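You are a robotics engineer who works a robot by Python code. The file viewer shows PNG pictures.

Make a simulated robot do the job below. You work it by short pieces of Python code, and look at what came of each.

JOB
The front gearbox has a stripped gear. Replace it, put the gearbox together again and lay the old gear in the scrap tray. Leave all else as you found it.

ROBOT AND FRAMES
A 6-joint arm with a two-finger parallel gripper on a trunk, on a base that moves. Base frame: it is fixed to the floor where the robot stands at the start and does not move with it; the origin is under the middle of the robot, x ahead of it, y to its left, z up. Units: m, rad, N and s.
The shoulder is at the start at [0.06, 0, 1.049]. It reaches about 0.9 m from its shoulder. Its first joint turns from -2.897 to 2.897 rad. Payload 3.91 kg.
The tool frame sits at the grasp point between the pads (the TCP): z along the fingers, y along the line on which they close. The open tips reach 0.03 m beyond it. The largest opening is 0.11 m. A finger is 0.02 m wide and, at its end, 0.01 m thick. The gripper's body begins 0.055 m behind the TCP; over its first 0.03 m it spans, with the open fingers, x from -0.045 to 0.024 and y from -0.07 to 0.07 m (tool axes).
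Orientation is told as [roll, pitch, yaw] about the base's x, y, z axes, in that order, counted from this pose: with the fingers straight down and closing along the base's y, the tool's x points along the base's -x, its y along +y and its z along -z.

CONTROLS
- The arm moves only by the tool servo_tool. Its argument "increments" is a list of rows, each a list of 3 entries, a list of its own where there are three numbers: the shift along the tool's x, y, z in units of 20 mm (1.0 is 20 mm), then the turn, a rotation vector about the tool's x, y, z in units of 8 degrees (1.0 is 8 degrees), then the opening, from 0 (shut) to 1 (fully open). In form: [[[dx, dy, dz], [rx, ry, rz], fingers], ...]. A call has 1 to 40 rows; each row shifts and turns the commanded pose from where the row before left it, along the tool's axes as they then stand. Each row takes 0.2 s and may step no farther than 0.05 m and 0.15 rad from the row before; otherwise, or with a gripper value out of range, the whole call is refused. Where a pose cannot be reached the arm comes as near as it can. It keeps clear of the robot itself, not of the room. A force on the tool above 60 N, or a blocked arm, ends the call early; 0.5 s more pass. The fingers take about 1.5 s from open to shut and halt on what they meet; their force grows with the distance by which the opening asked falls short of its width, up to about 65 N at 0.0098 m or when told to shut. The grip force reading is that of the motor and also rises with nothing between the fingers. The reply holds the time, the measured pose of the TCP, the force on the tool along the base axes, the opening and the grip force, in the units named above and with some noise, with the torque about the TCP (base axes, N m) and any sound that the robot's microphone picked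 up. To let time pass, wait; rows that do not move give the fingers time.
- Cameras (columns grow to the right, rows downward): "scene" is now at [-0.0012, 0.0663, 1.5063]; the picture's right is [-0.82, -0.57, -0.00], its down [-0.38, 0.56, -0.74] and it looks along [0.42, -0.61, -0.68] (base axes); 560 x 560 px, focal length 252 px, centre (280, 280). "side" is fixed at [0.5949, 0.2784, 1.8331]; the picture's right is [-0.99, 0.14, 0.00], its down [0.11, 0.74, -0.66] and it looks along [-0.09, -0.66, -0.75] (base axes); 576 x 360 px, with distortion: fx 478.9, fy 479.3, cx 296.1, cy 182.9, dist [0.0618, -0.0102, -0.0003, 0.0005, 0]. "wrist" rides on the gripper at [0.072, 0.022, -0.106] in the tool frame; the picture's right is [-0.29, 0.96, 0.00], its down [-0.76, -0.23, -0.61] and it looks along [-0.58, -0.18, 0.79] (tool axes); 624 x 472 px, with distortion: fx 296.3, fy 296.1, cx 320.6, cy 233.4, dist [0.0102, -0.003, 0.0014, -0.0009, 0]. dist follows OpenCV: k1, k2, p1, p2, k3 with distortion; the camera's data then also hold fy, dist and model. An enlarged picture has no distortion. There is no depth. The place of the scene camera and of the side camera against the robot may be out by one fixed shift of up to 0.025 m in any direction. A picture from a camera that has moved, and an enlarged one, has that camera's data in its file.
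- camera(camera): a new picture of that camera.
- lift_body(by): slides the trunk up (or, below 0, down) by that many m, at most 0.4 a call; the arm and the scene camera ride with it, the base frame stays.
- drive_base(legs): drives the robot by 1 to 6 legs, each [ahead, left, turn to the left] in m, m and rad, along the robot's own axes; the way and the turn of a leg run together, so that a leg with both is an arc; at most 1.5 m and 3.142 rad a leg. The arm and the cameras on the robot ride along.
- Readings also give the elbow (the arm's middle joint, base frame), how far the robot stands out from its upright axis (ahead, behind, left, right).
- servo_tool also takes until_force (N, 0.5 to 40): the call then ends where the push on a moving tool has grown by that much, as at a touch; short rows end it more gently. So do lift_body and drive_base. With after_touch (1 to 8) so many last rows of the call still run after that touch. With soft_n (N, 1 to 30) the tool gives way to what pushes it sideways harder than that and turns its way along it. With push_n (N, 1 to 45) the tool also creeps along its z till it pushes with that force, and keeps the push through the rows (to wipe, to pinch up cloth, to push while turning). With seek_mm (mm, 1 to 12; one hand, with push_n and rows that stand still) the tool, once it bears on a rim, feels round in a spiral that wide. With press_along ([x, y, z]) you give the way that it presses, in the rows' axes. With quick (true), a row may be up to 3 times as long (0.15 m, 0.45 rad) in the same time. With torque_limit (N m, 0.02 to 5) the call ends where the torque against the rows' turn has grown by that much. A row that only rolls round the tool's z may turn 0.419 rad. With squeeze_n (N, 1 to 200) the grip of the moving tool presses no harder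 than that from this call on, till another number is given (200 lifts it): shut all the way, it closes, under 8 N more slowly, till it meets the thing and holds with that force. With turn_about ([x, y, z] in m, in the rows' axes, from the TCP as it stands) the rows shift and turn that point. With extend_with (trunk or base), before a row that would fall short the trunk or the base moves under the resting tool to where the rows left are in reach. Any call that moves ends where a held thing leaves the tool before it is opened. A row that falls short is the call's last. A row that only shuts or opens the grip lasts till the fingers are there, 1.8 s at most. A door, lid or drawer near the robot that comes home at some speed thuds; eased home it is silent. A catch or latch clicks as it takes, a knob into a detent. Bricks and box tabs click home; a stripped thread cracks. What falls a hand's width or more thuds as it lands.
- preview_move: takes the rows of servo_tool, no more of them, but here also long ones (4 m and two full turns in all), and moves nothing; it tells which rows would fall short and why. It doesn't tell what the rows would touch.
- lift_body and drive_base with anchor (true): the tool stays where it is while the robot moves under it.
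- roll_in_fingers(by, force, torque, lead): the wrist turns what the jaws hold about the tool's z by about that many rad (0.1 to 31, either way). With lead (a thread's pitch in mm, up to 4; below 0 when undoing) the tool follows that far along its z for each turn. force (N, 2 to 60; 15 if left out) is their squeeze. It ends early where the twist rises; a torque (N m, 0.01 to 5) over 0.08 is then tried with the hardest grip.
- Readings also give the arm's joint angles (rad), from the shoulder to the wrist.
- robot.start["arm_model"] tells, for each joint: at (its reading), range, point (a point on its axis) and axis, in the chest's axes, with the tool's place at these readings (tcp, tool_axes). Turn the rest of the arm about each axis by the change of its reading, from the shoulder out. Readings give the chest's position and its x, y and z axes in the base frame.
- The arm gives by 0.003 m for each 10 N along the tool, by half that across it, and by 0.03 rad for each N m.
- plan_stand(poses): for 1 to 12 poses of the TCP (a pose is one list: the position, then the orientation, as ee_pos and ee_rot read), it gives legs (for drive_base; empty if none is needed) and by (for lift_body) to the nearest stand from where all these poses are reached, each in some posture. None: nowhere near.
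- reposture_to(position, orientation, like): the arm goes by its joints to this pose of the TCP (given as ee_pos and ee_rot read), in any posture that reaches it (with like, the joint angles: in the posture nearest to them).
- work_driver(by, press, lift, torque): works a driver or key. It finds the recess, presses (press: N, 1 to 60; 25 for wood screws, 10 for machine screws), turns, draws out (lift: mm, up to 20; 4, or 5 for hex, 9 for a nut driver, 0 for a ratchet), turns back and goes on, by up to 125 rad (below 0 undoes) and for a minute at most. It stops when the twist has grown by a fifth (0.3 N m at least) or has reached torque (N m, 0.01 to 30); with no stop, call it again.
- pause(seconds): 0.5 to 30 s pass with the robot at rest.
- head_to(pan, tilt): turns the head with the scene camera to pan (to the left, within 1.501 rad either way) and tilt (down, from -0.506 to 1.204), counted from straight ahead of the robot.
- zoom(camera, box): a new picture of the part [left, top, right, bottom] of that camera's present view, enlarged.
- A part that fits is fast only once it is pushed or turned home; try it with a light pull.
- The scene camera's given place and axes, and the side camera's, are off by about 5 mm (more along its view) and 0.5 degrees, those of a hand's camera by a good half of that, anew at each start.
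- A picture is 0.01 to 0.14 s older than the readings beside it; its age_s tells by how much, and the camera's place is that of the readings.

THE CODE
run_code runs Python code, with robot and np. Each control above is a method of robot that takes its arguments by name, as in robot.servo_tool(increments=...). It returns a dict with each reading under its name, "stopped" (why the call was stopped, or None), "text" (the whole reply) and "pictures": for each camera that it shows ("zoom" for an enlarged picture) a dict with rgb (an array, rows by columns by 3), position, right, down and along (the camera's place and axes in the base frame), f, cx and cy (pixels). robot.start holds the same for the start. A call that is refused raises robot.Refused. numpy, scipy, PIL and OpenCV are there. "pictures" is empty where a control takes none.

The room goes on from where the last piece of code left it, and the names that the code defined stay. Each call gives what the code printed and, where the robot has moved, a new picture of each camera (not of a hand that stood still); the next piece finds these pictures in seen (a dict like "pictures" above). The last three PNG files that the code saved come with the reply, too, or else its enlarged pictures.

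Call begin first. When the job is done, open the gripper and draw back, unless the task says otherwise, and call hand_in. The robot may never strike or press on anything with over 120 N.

Request:
begin()

```text
The code runs in /workdir/runs/start0.
time: 0.0
ee_pos: [0.1068, -0.4041, 1.0247]
ee_rot: [0.0, 0.001, 0.0]
wrist_force: [-0.8, 0.6, -0.1]
moment: [0.03, 0.0, 0.0]
opening: 0.11
finger_force: 0.1
joint angles: [1.454, 0.396, 0.0, 1.599, 0.0, 1.147, -1.454]
elbow: [0.0734, -0.1096, 1.3947]
trunk travel left (down, up): [-0.489, 0.101]
robot x, y, heading: [-0.0002, 0.0008, 0.004]
stands out: [0.296, 0.296, 0.296, 0.474]
chest position: [0.0, 0.0004, 1.0491]
chest axes: [[1.0, 0.0, 0.0002], [0.0, 1.0, 0.0004], [-0.0002, -0.0004, 1.0]]
head pan, tilt: [-0.969, 0.742]
at 0 s; pictures: scene, wrist, side
```

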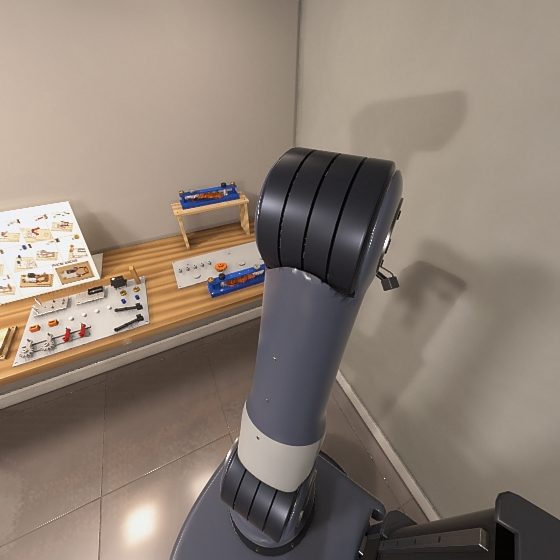

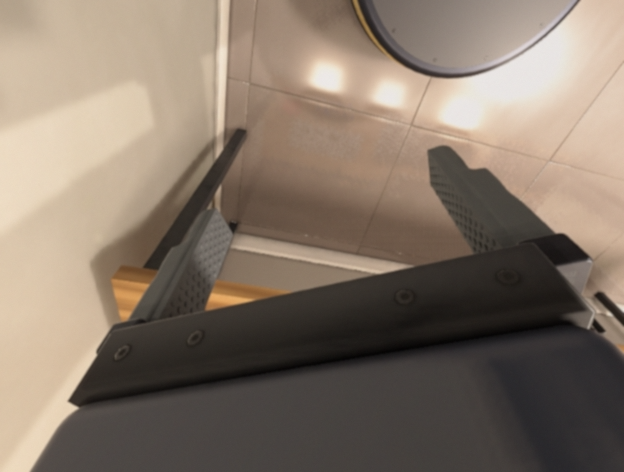

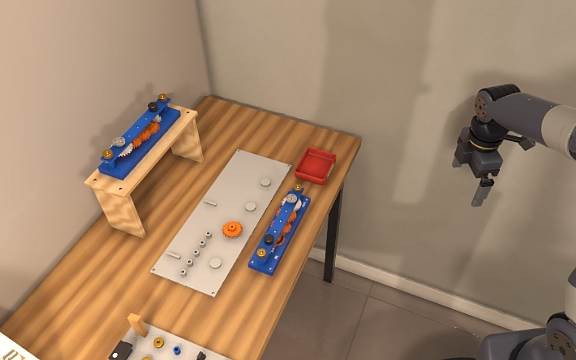

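```python
print(robot.start.keys())
print(robot.start['arm_model'])
for k,v in robot.start['pictures'].items():
    print(k,{a:b for a,b in v.items() if a!='rgb'})
from PIL import Image
def save(p,name):
    Image.fromarray(p['rgb'] if isinstance(p,dict) else p).save(name)
r=robot.zoom(camera='side',box=[220,150,340,290]);save(r['pictures']['zoom'],'a.png')
r=robot.zoom(camera='side',box=[70,80,210,210]);save(r['pictures']['zoom'],'b.png')
r=robot.zoom(camera='scene',box=[0,190,160,370]);save(r['pictures']['zoom'],'c.png')
print(r['text'])
```

```text
dict_keys(['stopped', 'text', 'time', 'ee_pos', 'ee_rot', 'wrist_force', 'moment', 'opening', 'finger_force', 'joint angles', 'elbow', 'trunk travel left (down, up)', 'robot x, y, heading', 'stands out', 'chest position', 'chest axes', 'head pan, tilt', 'pictures', 'arm_model'])
{'at': [1.45403, 0.39602, 0.0, 1.59872, -0.00017, 1.14686, -1.45403], 'range': [[-2.86234, 2.86234], [-1.46608, 2.05949], [0.0, 0.0], [0.03491, 2.6529], [-2.86234, 2.86234], [-2.00713, 2.00713], [-3.00197, 3.00197]], 'point': [[0.0602, 0.0004, -0.1655], [0.0602, 0.0004, 0.0001], [0.0651, -0.0414, 0.1009], [0.0734, -0.1114, 0.3476], [0.0834, -0.1965, 0.2761], [0.1076, -0.4033, 0.1821], [0.1076, -0.4034, 0.1121]], 'axis': [[-0.0002, -0.0004, -1.0], [0.9932, 0.1165, -0.0002], [0.0, 0.0, 0.0], [0.9932, 0.1165, -0.0002], [0.1061, -0.9054, -0.4111], [0.9932, 0.1165, -0.0003], [-0.0003, -0.0004, -1.0]], 'slides': [False, False, False, False, False, False, False], 'tcp': [0.1075, -0.4034, -0.0229], 'tool_axes': [[-1.0, 0.0, 0.0003], [0.0, 1.0, -0.0004], [-0.0003, -0.0004, -1.0]]}
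scene {'position': array([-1.2000e-03,  6.6300e-02,  1.5063e+00]), 'right': array([-8.239e-01, -5.667e-01, -4.000e-04]), 'down': array([-0.3829,  0.5572, -0.7368]), 'along': array([ 0.4178, -0.6069, -0.6761]), 'f': 251.8, 'cx': 280.0, 'cy': 280.0, 'age_s': 0.021}
wrist {'position': array([ 0.0351, -0.3828,  1.1322]), 'right': array([ 0.2911,  0.9567, -0.    ]), 'down': array([ 0.7596, -0.2311,  0.608 ]), 'along': array([ 0.5816, -0.177 , -0.794 ]), 'f': 296.3, 'cx': 320.6, 'cy': 233.4, 'fy': 296.1, 'dist': array([ 0.0102, -0.003 ,  0.0014, -0.0009,  0.    ]), 'model': 'radial', 'age_s': 0.029}
side {'position': array([0.5949, 0.2784, 1.8331]), 'right': array([-0.99 ,  0.141,  0.   ]), 'down': array([ 0.1055,  0.7405, -0.6637]), 'along': array([-0.0936, -0.657 , -0.748 ]), 'f': 478.9, 'cx': 296.1, 'cy': 182.9, 'fy': 479.3, 'dist': array([ 0.0618, -0.0102, -0.0003,  0.0005,  0.    ]), 'model': 'radial', 'age_s': 0.065}
3.11 times; it has an f, cx and cy of its own
at 0 s; pictures: a.png, b.png, c.png
```

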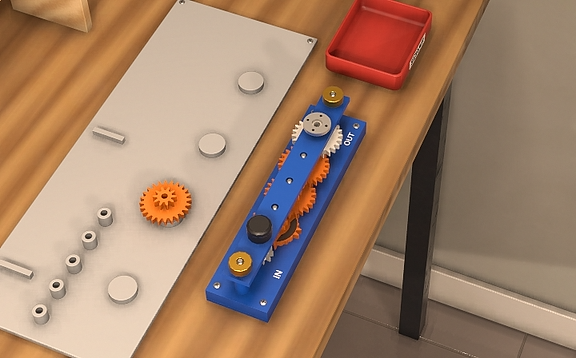

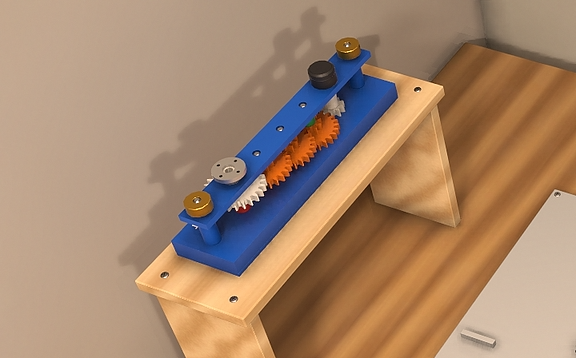

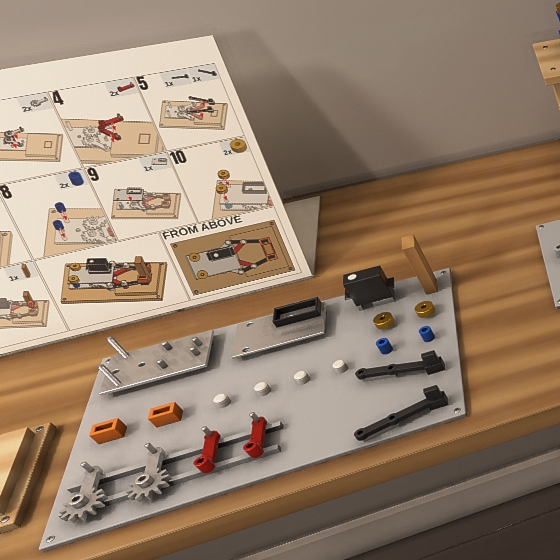

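```python
r=robot.zoom(camera='side',box=[240,175,336,285]);save(r['pictures']['zoom'],'a.png')
r=robot.zoom(camera='side',box=[150,190,270,300]);save(r['pictures']['zoom'],'b.png')
r=robot.zoom(camera='scene',box=[170,225,270,310]);save(r['pictures']['zoom'],'c.png')
print(r['text'], r['pictures']['zoom']['rgb'].shape)
```

```text
5.60 times; it has an f, cx and cy of its own (560, 560, 3)
at 0 s; pictures: a.png, b.png, c.png
```

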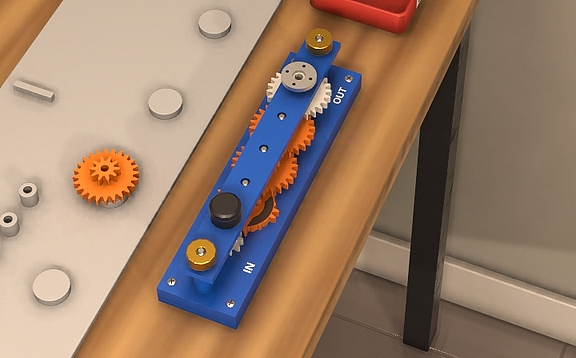

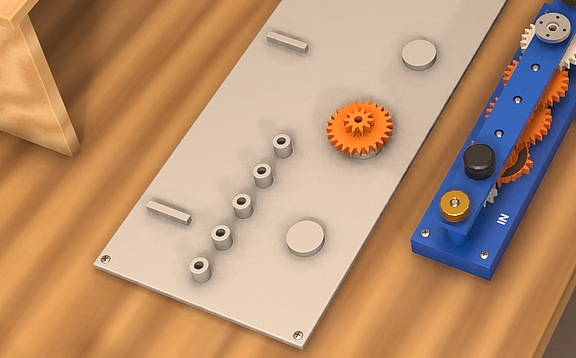

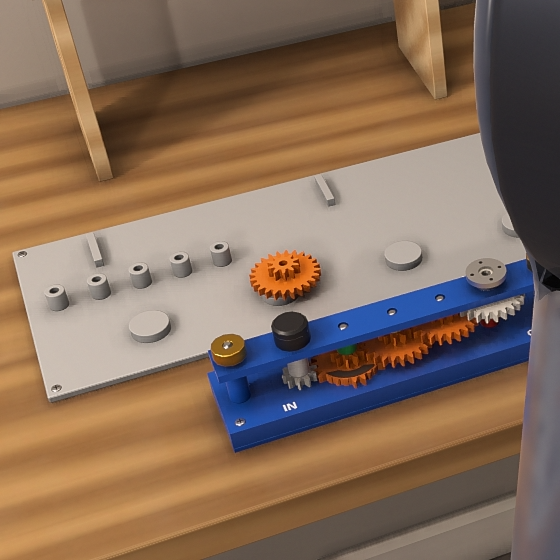

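```python
import cv2
from scipy.spatial.transform import Rotation as Rot
np.set_printoptions(precision=4,suppress=True,linewidth=150)
def ray(p,u,v):
    fx=p['f'];fy=p.get('fy',fx)
    if 'dist' in p and p['dist'] is not None:
        K=np.array([[fx,0,p['cx']],[0,fy,p['cy']],[0,0,1.]])
        x,y=cv2.undistortPoints(np.array([[[u,v]]],float),K,np.array(p['dist'],float))[0,0]
    else: x,y=(u-p['cx'])/fx,(v-p['cy'])/fy
    d=x*np.array(p['right'])+y*np.array(p['down'])+np.array(p['along'])
    return np.array(p['position']),d/np.linalg.norm(d)
def tri(*obs):
    A=np.zeros((3,3));b=np.zeros(3);rs=[]
    for p,u,v in obs:
        o,d=ray(p,u,v);M=np.eye(3)-np.outer(d,d);A+=M;b+=M@o;rs.append((o,M))
    X=np.linalg.solve(A,b)
    return X,np.array([np.linalg.norm(M@(X-o)) for o,M in rs])
def onz(p,u,v,z):
    o,d=ray(p,u,v);return o+d*(z-o[2])/d[2]
def proj(p,X):
    X=np.atleast_2d(X)-np.array(p['position'])
    c=np.stack([X@p['right'],X@p['down'],X@p['along']],1)
    fx=p['f'];fy=p.get('fy',fx)
    K=np.array([[fx,0,p['cx']],[0,fy,p['cy']],[0,0,1.]])
    d=np.array(p.get('dist',np.zeros(5)),float)
    return cv2.projectPoints(c,np.zeros(3),np.zeros(3),K,d)[0][:,0]
zs=robot.zoom(camera='side',box=[240,175,336,285])['pictures']['zoom']
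zb=robot.zoom(camera='side',box=[150,190,270,300])['pictures']['zoom']
zc=r['pictures']['zoom']
print('nutIN',tri((zs,201,252),(zc,227,345)))
print('knob',tri((zs,225,206),(zc,290,324)))
print('flange',tri((zs,299,76),(zc,485,272)))
print('spare',tri((zs,104,168),(zc,283,264)))
print('basescrew',tri((zs,230,303),(zc,239,422)))
print('mat screw',tri((zb,298,335),(zc,56,388)))
print('mat screw',tri((zb,105,259),(zc,22,254)))
print('pad',tri((zb,305,236),(zc,149,322)))
S=robot.start['pictures']['side']
for n,(u,v) in dict(tray=(315,167),corner=(361,138),back=(209,96),edge=(262,355)).items(): print(n,onz(S,u,v,0.75))
```

```text
nutIN (array([ 0.5875, -0.3457,  0.893 ]), array([0.0001, 0.0001]))
knob (array([ 0.5665, -0.3819,  0.8949]), array([0.0004, 0.0004]))
flange (array([ 0.4965, -0.498 ,  0.8927]), array([0.0005, 0.0005]))
spare (array([ 0.6542, -0.4568,  0.856 ]), array([0.0005, 0.0005]))
basescrew (array([ 0.5704, -0.3286,  0.8472]), array([0.0005, 0.0005]))
mat screw (array([ 0.7071, -0.288 ,  0.836 ]), array([0.0009, 0.0009]))
mat screw (array([ 0.8451, -0.3692,  0.8373]), array([0.0011, 0.0011]))
pad (array([ 0.699 , -0.3654,  0.8433]), array([0.0003, 0.0003]))
tray [ 0.3918 -0.7301  0.75  ]
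corner [ 0.2201 -0.8382  0.75  ]
back [ 0.71   -1.1291  0.75  ]
edge [ 0.6103 -0.165   0.75  ]
at 0 s; pictures: 008_zoom.png, 009_zoom.png
```

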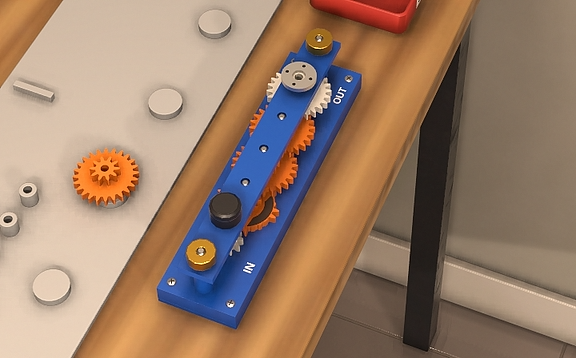

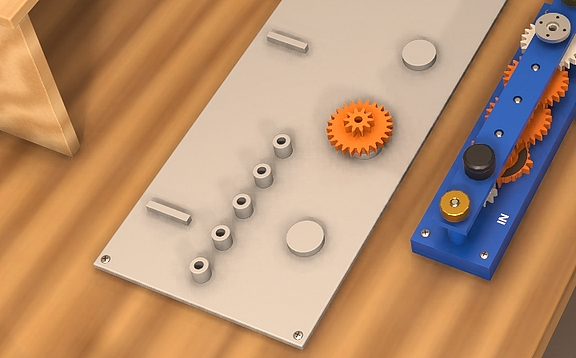

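```python
R0=np.diag([-1.,1,-1])
def Rof(rpy): return Rot.from_euler('xyz',rpy).as_matrix()@R0
def rpyof(R): return Rot.from_matrix(R@R0.T).as_euler('xyz')
last=robot.start
grip=1.0
def st(r,tag=''):
    print(tag,'t=%.1f'%r['time'],'pos',np.array(r['ee_pos']),'rot',np.array(r['ee_rot']),'F',r['wrist_force'],'M',r['moment'],'open',r['opening'],'ff',r['finger_force'],'stop',r['stopped'])
def rows_to(p0,Ra,p1,Rb,g,step=0.03,rstep=0.12,n=None):
    p0=np.array(p0,float);p1=np.array(p1,float)
    rv=Rot.from_matrix(Ra.T@Rb).as_rotvec()
    if n is None: n=max(1,int(np.ceil(max(np.linalg.norm(p1-p0)/step,np.linalg.norm(rv)/rstep))))
    rows=[];R=Ra
    for i in range(n):
        d=R.T@(p1-p0)/n
        rows.append([(d/0.02).tolist(),(rv/n/np.radians(8)).tolist(),float(g)])
        R=R@Rot.from_rotvec(rv/n).as_matrix()
    return rows
def servo(rows,**kw):
    global last
    last=robot.servo_tool(increments=rows,**kw);return last
def goto(p,rpy,g=None,step=0.03,rstep=0.12,quiet=False,**kw):
    global grip
    if g is not None: grip=g
    rows=rows_to(last['ee_pos'],Rof(last['ee_rot']),p,Rof(rpy),grip,step,rstep)
    assert len(rows)<=40,len(rows)
    r=servo(rows,**kw)
    if not quiet or r['stopped']: st(r)
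    return r
for n,(u,v) in dict(tray=(315,167),corner=(361,138),back=(209,96),edge=(262,355)).items():
    X=onz(S,u,v,0.833);print(n,X,X[:2]@[0.858,-0.513],X[:2]@[0.513,0.858])
r=goto([0.34,-0.24,1.10],[0,0,-0.54])
print(r['text'])
```

```text
tray [ 0.4073 -0.6528  0.833 ] 0.684392138377586 -0.3511689689228666
corner [ 0.2488 -0.7526  0.833 ] 0.599592344351658 -0.5181137519345493
back [ 0.7011 -1.0212  0.833 ] 1.125463128714894 -0.5165042789588222
edge [ 0.6091 -0.1311  0.833 ] 0.5898765584448034 0.20003319814779835
 t=2.5 pos [ 0.3401 -0.2392  1.1006] rot [ 0.    0.   -0.54] F [0.0, 0.1, -0.2] M [-0.03, 0.03, 0.02] open 0.11 ff 0.3 stop None
time: 2.5
ee_pos: [0.3401, -0.2392, 1.1006]
ee_rot: [0.0, 0.0, -0.54]
wrist_force: [0.0, 0.1, -0.2]
moment: [-0.03, 0.03, 0.02]
opening: 0.11
finger_force: 0.3
joint angles: [0.709, 0.213, 0.0, 1.585, 0.0, 1.34, -0.169]
elbow: [0.0951, -0.0313, 1.4119]
joints allow a turn about the tool's z of: [3.142, -2.793]
trunk travel left (down, up): [-0.489, 0.101]
robot x, y, heading: [-0.0002, 0.0008, 0.004]
stands out: [0.394, 0.296, 0.296, 0.306]
chest position: [0.0004, 0.0008, 1.0491]
chest axes: [[1.0, 0.0, -0.0002], [0.0, 1.0, 0.0], [0.0002, 0.0, 1.0]]
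head pan, tilt: [-0.969, 0.742]
at 2 s; pictures: scene, wrist, side
```

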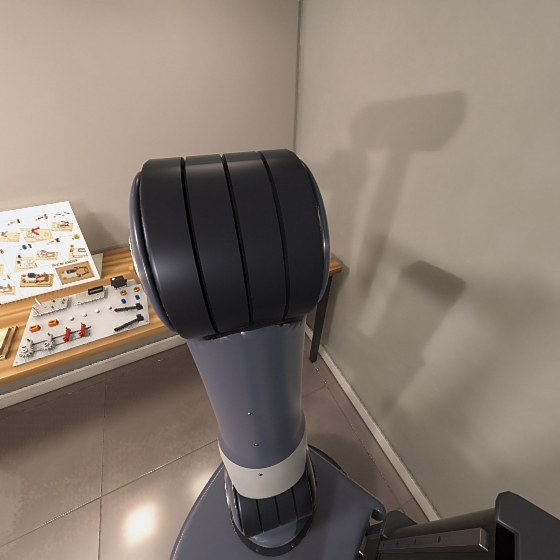

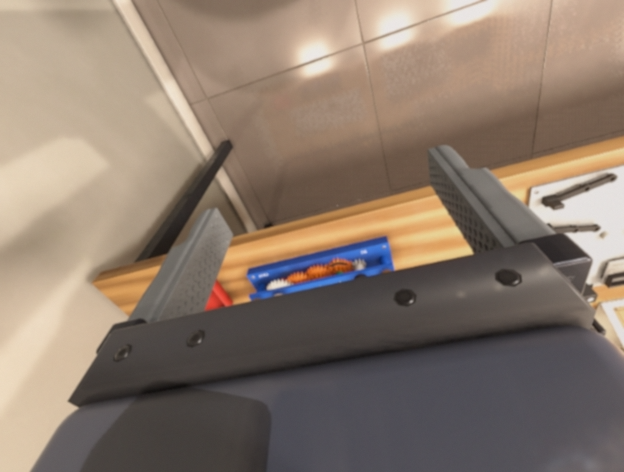

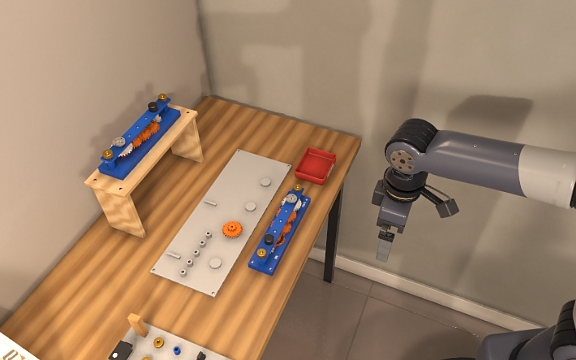

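```python
r=robot.drive_base(legs=[[0,0,-0.54],[0.19,-0.07,0]]);last=r;print(r['text'])
r=robot.head_to(pan=-0.1,tilt=0.85);last=r
```

```text
time: 5.9
ee_pos: [0.2868, -0.5412, 1.1008]
ee_rot: [0.003, 0.0, -1.092]
wrist_force: [1.3, -0.1, 0.5]
moment: [0.0, -0.02, -0.01]
opening: 0.11
finger_force: 0.1
joint angles: [0.712, 0.215, 0.0, 1.583, 0.002, 1.34, -0.175]
elbow: [0.187, -0.2341, 1.4096]
trunk travel left (down, up): [-0.489, 0.101]
robot x, y, heading: [0.1172, -0.1596, -0.552]
stands out: [0.394, 0.296, 0.296, 0.307]
chest position: [0.122, -0.1579, 1.0479]
chest axes: [[0.8515, -0.5244, -0.0003], [0.5244, 0.8515, 0.0], [0.0002, -0.0002, 1.0]]
head pan, tilt: [-0.969, 0.742]
at 7 s; pictures: scene, wrist, side
```

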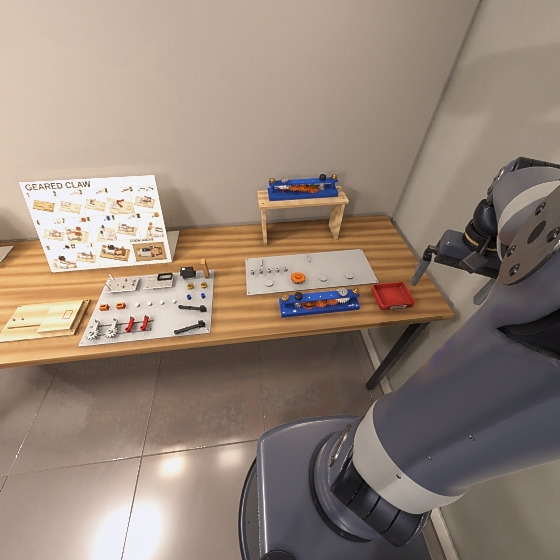

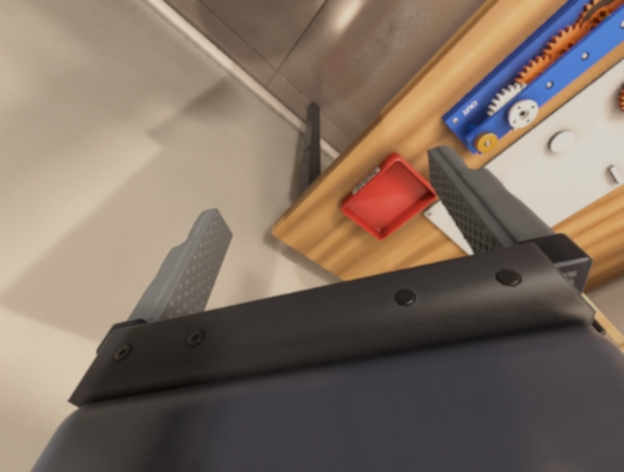

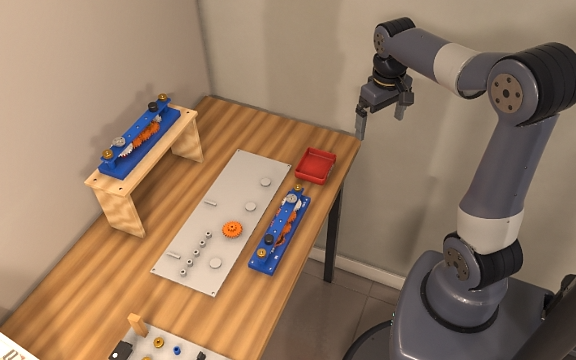

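```python
def zm(cam,box,name=None):
    p=robot.zoom(camera=cam,box=[float(b) for b in box])['pictures']['zoom']
    if name: save(p,name)
    return p
sc0=zm('scene',[274,258,368,352],'a.png')
sc1=zm('scene',[256,145,350,239],'b.png')
sc2=zm('scene',[240,200,420,380],'c.png')
print({a:b for a,b in sc0.items() if a!='rgb'})
```

```text
{'position': array([ 0.2289, -0.0553,  1.4955]), 'right': array([-0.6063, -0.7953,  0.    ]), 'down': array([-0.5971,  0.4551, -0.6606]), 'along': array([ 0.5253, -0.4005, -0.7508]), 'f': 1500.0, 'cx': 35.7, 'cy': 131.1, 'age_s': 0.026}
at 7 s; pictures: a.png, b.png, c.png
```

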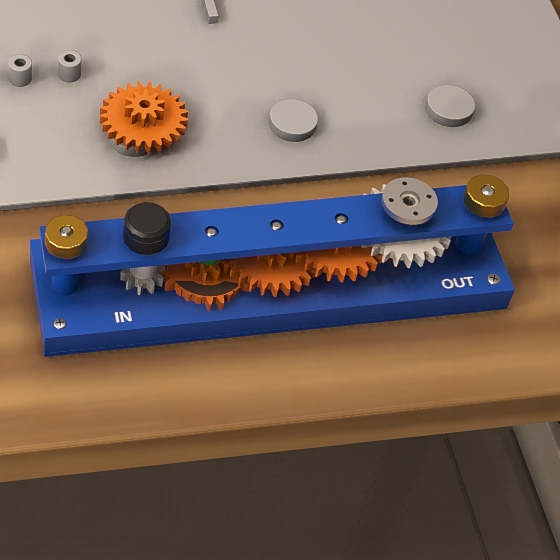

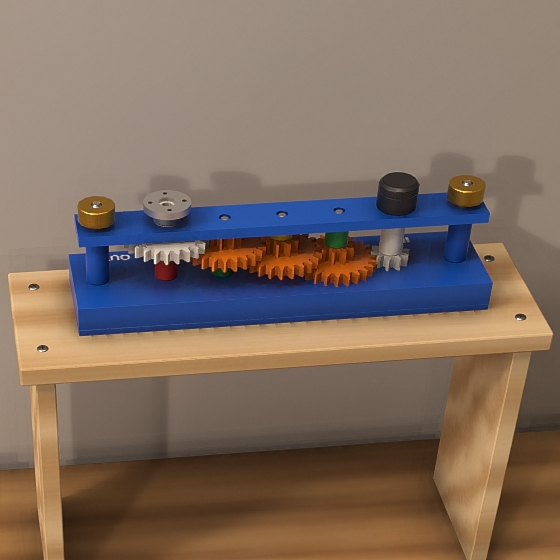

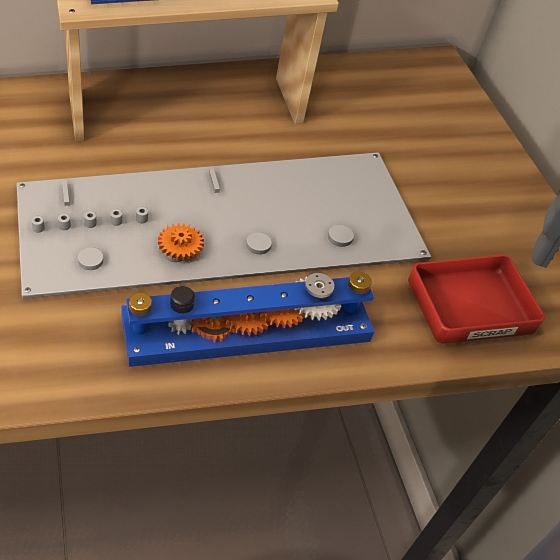

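```python
Y0=-0.54
def W(a,b,z): return np.array([a*np.cos(Y0)-b*np.sin(Y0),a*np.sin(Y0)+b*np.cos(Y0),z])
def toW(X): 
    X=np.array(X);return np.array([X[0]*np.cos(Y0)+X[1]*np.sin(Y0),-X[0]*np.sin(Y0)+X[1]*np.cos(Y0),X[2]])
def gw(a,b,z,yaw=0,pitch=0,roll=0,**kw): return goto(W(a,b,z),[roll,pitch,Y0+yaw],**kw)
def zat(X,half=52,name=None,cam='wrist',ref=None):
    if ref is None: ref=robot.camera(camera=cam)['pictures'][cam]
    u,v=proj(ref,X)[0];H,Wd=ref['rgb'].shape[:2]
    hw=half;hh=half*H/Wd
    u=np.clip(u,hw,Wd-hw);v=np.clip(v,hh,H-hh)
    return zm(cam,[u-hw,v-hh,u+hw,v+hh],name)
gw(0.62,-0.09,1.08)
gw(0.68,-0.09,0.97)
p=robot.camera(camera='wrist');print(p.keys())
w1=p['pictures']['wrist']
a=zat(W(0.68,-0.04,0.87),90,'a.png');b=zat(W(0.68,-0.15,0.87),90,'b.png')
print({k:v for k,v in a.items() if k!='rgb'})
```

```text
t=10.2 pos [ 0.485  -0.3951  1.0792] rot [ 0.    -0.004 -0.54 ] F [-0.9, -0.1, 0.1] M [-0.01, -0.03, 0.03] open 0.11 ff 0.0 stop None
 t=11.7 pos [ 0.5351 -0.4283  0.9696] rot [ 0.     0.003 -0.537] F [0.4, -0.2, 0.1] M [0.02, 0.0, -0.02] open 0.11 ff 0.1 stop None
dict_keys(['stopped', 'text', 'taken', 'pictures'])
{'position': array([ 0.4861, -0.3723,  1.0772]), 'right': array([ 0.7413,  0.6711, -0.0027]), 'down': array([ 0.5358, -0.5895,  0.6045]), 'along': array([ 0.4042, -0.4496, -0.7966]), 'f': 1025.7, 'cx': 59.8, 'cy': 629.5, 'age_s': 0.039}
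at 12 s; pictures: scene, wrist, side, a.png, b.png
```

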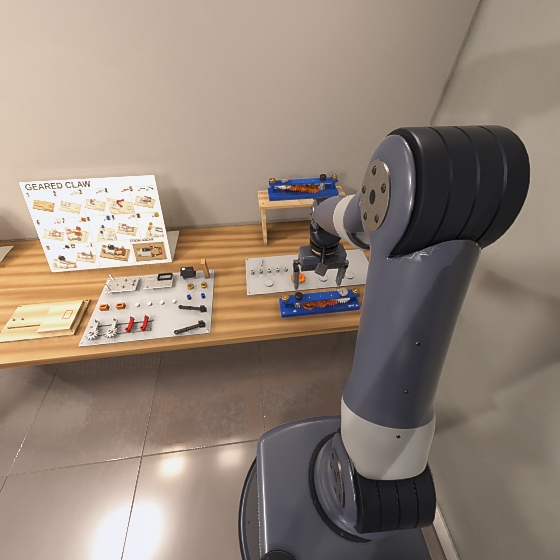

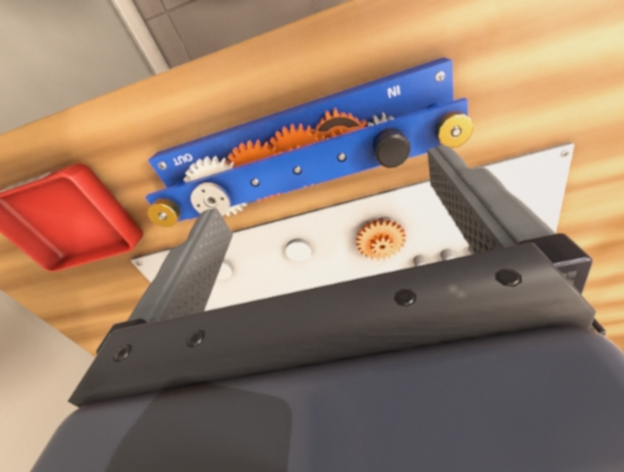

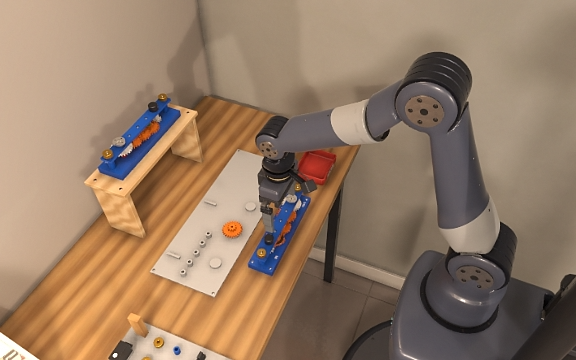

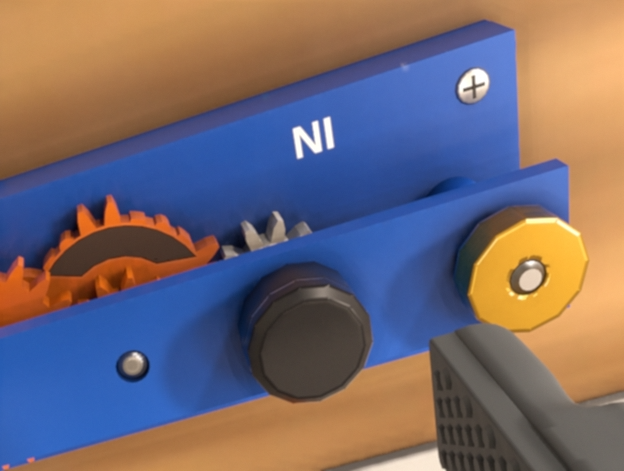

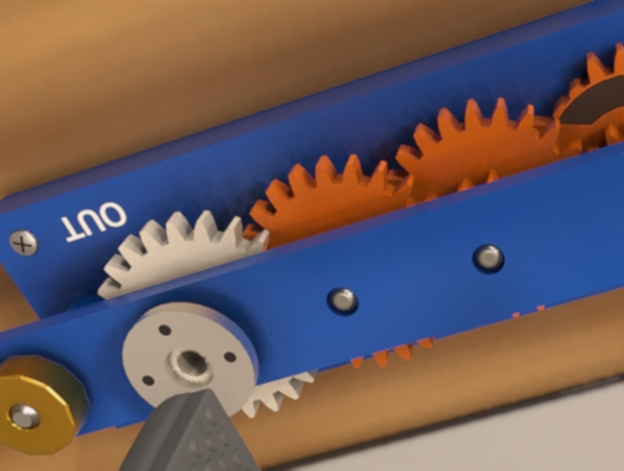

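```python
gw(0.61,-0.11,0.97)
rows=rows_to(last['ee_pos'],Rof(last['ee_rot']),W(0.61,-0.11,0.895),Rof([0,-0.7,Y0]),1.0)
print(robot.preview_move(increments=rows)['text'])
```

```text
t=12.7 pos [ 0.4679 -0.4058  0.9692] rot [-0.001  0.001 -0.542] F [-0.4, 0.4, -0.1] M [0.0, 0.01, -0.02] open 0.11 ff 0.0 stop None
would fall short: row 5, 6 (row 5: the arm can't take that pose from this posture; short by 0.01 m and 0.087 rad; another posture of the arm reaches the last pose; with extend_with the robot looks for a place from which the rows are in reach)
at 13 s; pictures: scene, wrist, side
```

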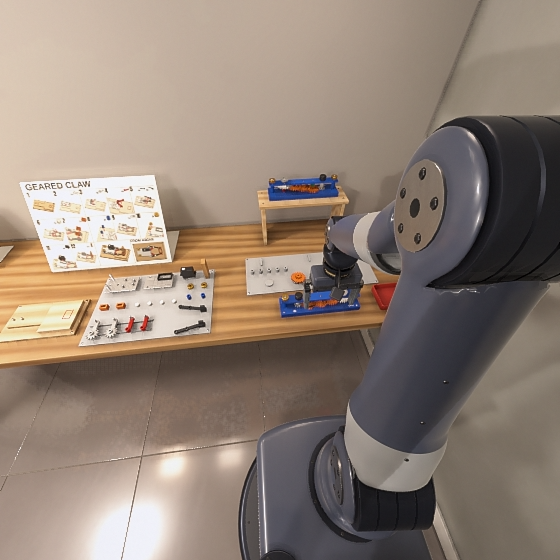

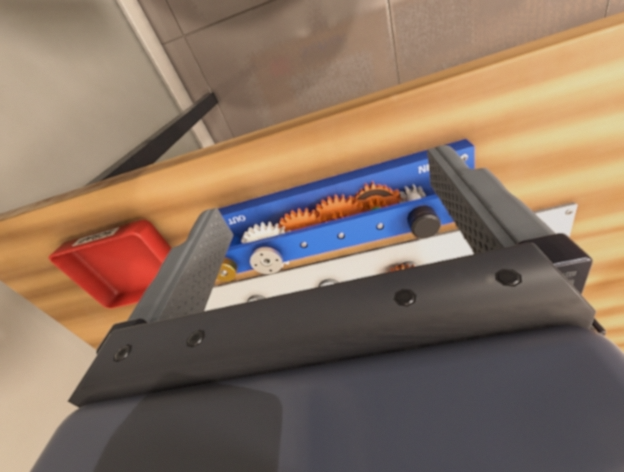

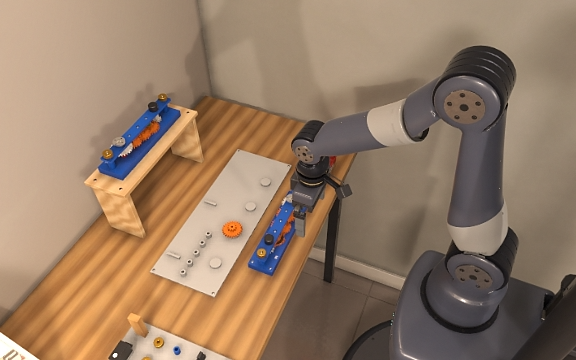

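```python
def pv(a,b,z,yaw=0,pitch=0,roll=0):
    rows=rows_to(last['ee_pos'],Rof(last['ee_rot']),W(a,b,z),Rof([roll,pitch,Y0+yaw]),grip)
    return robot.preview_move(increments=rows)['text']
for a_,p_ in [(0.62,-0.55),(0.62,-0.6),(0.62,-0.65),(0.615,-0.5)]: print(a_,p_,pv(a_,-0.11,0.885,0,p_))
```

```text
0.62 -0.55 would fall short: row 5 (row 5: the arm can't take that pose from this posture; short by 0.014 m and 0.087 rad; another posture of the arm reaches the last pose; with extend_with the robot looks for a place from which the rows are in reach)
0.62 -0.6 would fall short: row 5, 6 (row 5: the arm can't take that pose from this posture; short by 0.004 m and 0.017 rad; another posture of the arm reaches the last pose; with extend_with the robot looks for a place from which the rows are in reach)
0.62 -0.65 would fall short: row 5, 6 (row 5: the arm can't take that pose from this posture; short by 0.006 m and 0.035 rad; another posture of the arm reaches the last pose; with extend_with the robot looks for a place from which the rows are in reach)
0.615 -0.5 would fall short: row 5 (row 5: the arm can't take that pose from this posture; short by 0.007 m and 0.035 rad; another posture of the arm reaches the last pose; with extend_with the robot looks for a place from which the rows are in reach)
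at 13 s; pictures: scene, wrist, side
```

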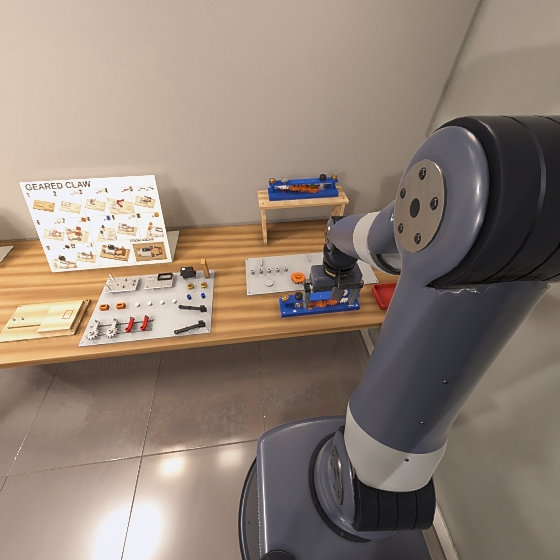

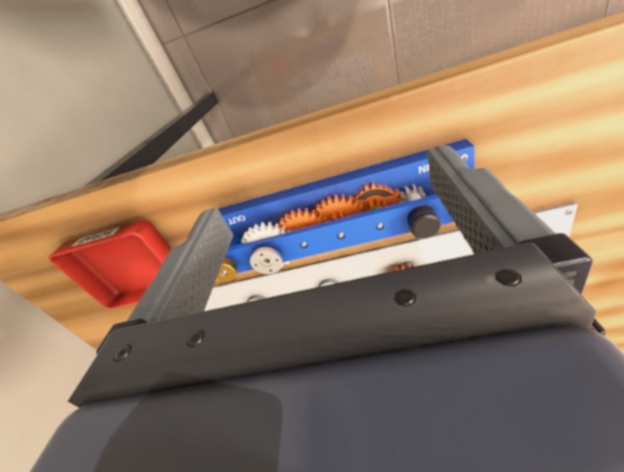

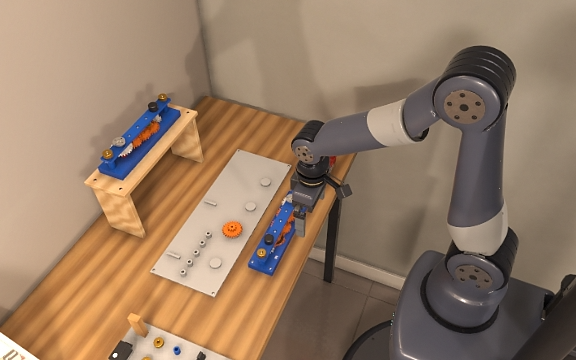

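```python
gw(0.62,-0.28,1.05)
r=robot.lift_body(by=-0.35,anchor=True);last=r;print(r['text'])
r=robot.head_to(pan=-0.25,tilt=0.5);last=r
sl0=zat(W(0.68,-0.05,0.87),47,'a.png',cam='scene')
sl1=zat(W(0.68,-0.145,0.87),47,'b.png',cam='scene')
sl2=zat(W(0.79,-0.02,0.85),47,'c.png',cam='scene')
print(toW(sl0['position']))
```

```text
t=15.1 pos [ 0.3868 -0.5582  1.0516] rot [ 0.001  0.002 -0.538] F [-0.2, -0.2, 0.6] M [0.02, -0.01, -0.04] open 0.11 ff 0.0 stop None
time: 18.9
ee_pos: [0.3866, -0.5577, 1.0515]
ee_rot: [0.001, 0.001, -0.538]
wrist_force: [-0.6, 0.5, 0.5]
moment: [0.02, 0.06, -0.02]
opening: 0.11
finger_force: 0.1
joint angles: [0.494, 0.351, 0.0, 0.899, -0.002, 1.892, -0.506]
elbow: [0.2194, -0.2736, 1.1801]
out of reach, approached as far as the arm can: row 1
trunk travel left (down, up): [-0.267, 0.323]
robot x, y, heading: [0.1172, -0.1596, -0.552]
stands out: [0.488, 0.296, 0.296, 0.296]
chest position: [0.1233, -0.1581, 0.8274]
chest axes: [[0.8515, -0.5244, -0.0005], [0.5244, 0.8515, 0.0], [0.0004, -0.0002, 1.0]]
head pan, tilt: [-0.099, 0.848]
[0.2406 0.0508 1.3122]
at 20 s; pictures: scene, wrist, side, a.png, b.png, c.png
```

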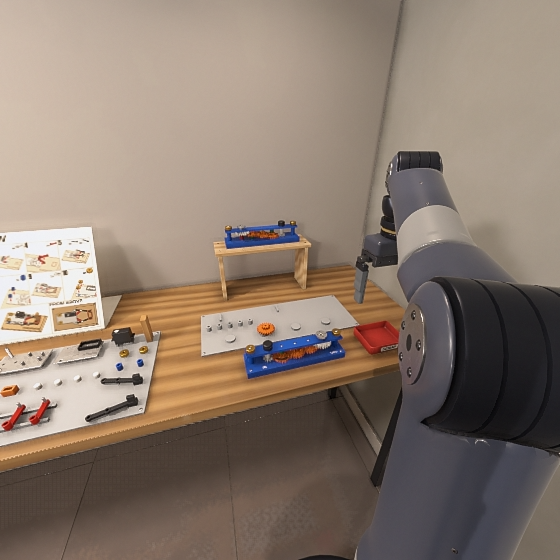

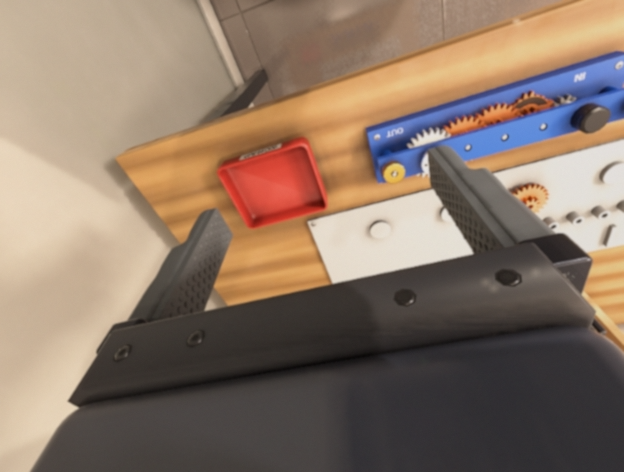

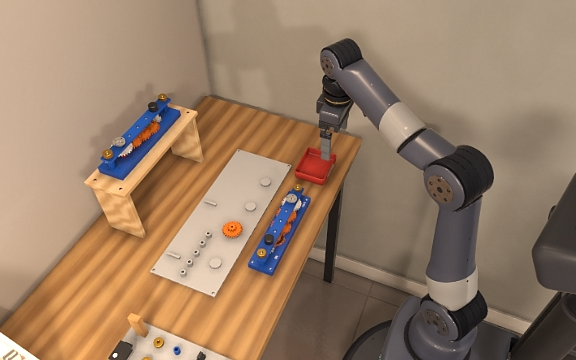

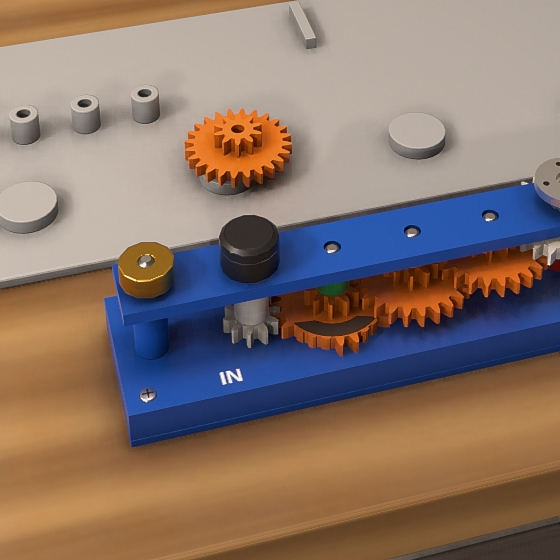

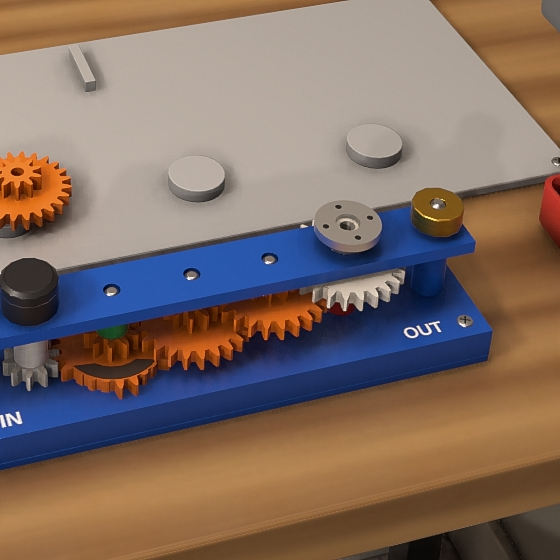

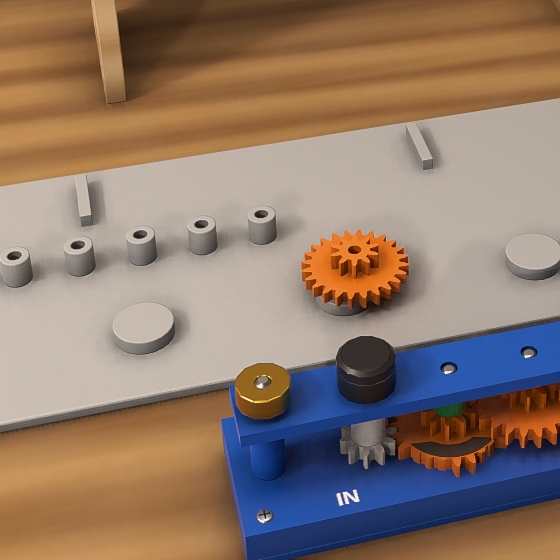

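```python
gw(0.60,-0.11,0.98,0,-0.3)
for a_,p_ in [(0.61,-0.6),(0.61,-0.7),(0.61,-0.8),(0.6,-0.9)]: print(a_,p_,pv(a_,-0.11,0.89,0,p_))
```

```text
t=22.0 pos [ 0.4585 -0.4019  0.9805] rot [-0.004 -0.295 -0.544] F [0.0, -0.9, -0.6] M [-0.01, 0.03, -0.02] open 0.11 ff 0.0 stop None
0.61 -0.6 every row is in reach
0.61 -0.7 every row is in reach
0.61 -0.8 every row is in reach
0.6 -0.9 every row is in reach
at 22 s; pictures: scene, wrist, side
```

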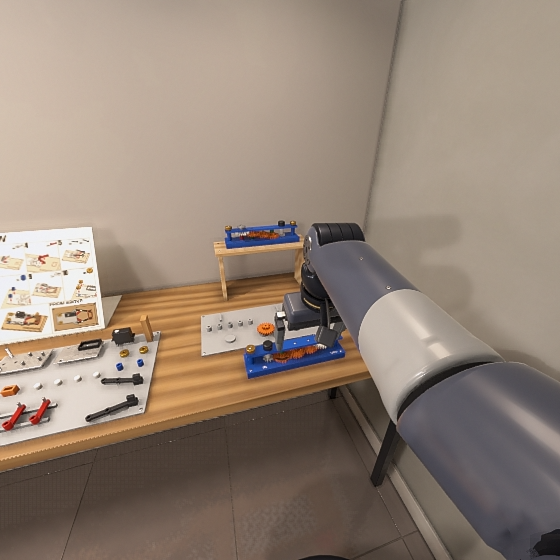

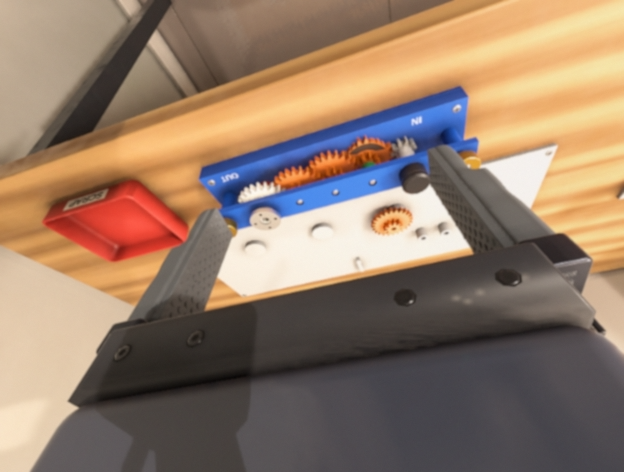

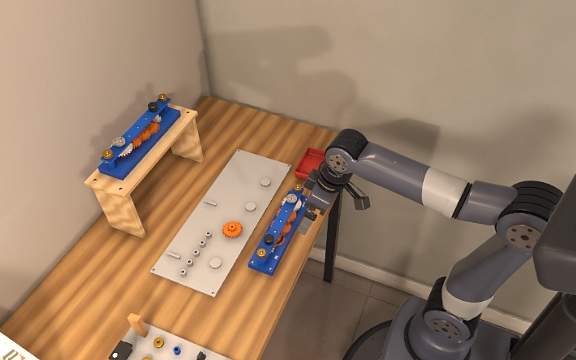

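```python
gw(0.60,-0.10,0.89,0,-0.9)
def virt(p,target,half_m,size=(900,680),up=(0,0,1)):
    # upright virtual pinhole view of picture p, aimed at target
    o=np.array(p['position']);al=np.array(target)-o;D=np.linalg.norm(al);al/=D
    ri=np.cross(al,up);ri/=np.linalg.norm(ri);dn=np.cross(al,ri)
    f=size[0]/2/(half_m/D)
    K2=np.array([[f,0,size[0]/2],[0,f,size[1]/2],[0,0,1]])
    K1=np.array([[p['f'],0,p['cx']],[0,p.get('fy',p['f']),p['cy']],[0,0,1]])
    Rm=np.array([p['right'],p['down'],p['along']]);Rv=np.array([ri,dn,al])
    H=K2@Rv@np.linalg.inv(Rm)@np.linalg.inv(K1)
    im=cv2.warpPerspective(p['rgb'],H,size,flags=cv2.INTER_CUBIC)
    return dict(rgb=im,position=o,right=ri,down=dn,along=al,f=f,cx=size[0]/2,cy=size[1]/2)
lo=[]
for i,b_ in enumerate([-0.03,-0.095,-0.165]):
    T=W(0.68,b_,0.87)
    z_=zat(T,68);v=virt(z_,T,0.05);save(v,'abc'[i]+'.png');lo.append(v)
```

```text
t=24.5 pos [ 0.4641 -0.3958  0.8888] rot [-0.005 -0.909 -0.539] F [0.2, -0.1, 0.5] M [-0.02, 0.02, -0.04] open 0.11 ff 0.1 stop None
at 25 s; pictures: scene, wrist, side, a.png, b.png, c.png
```

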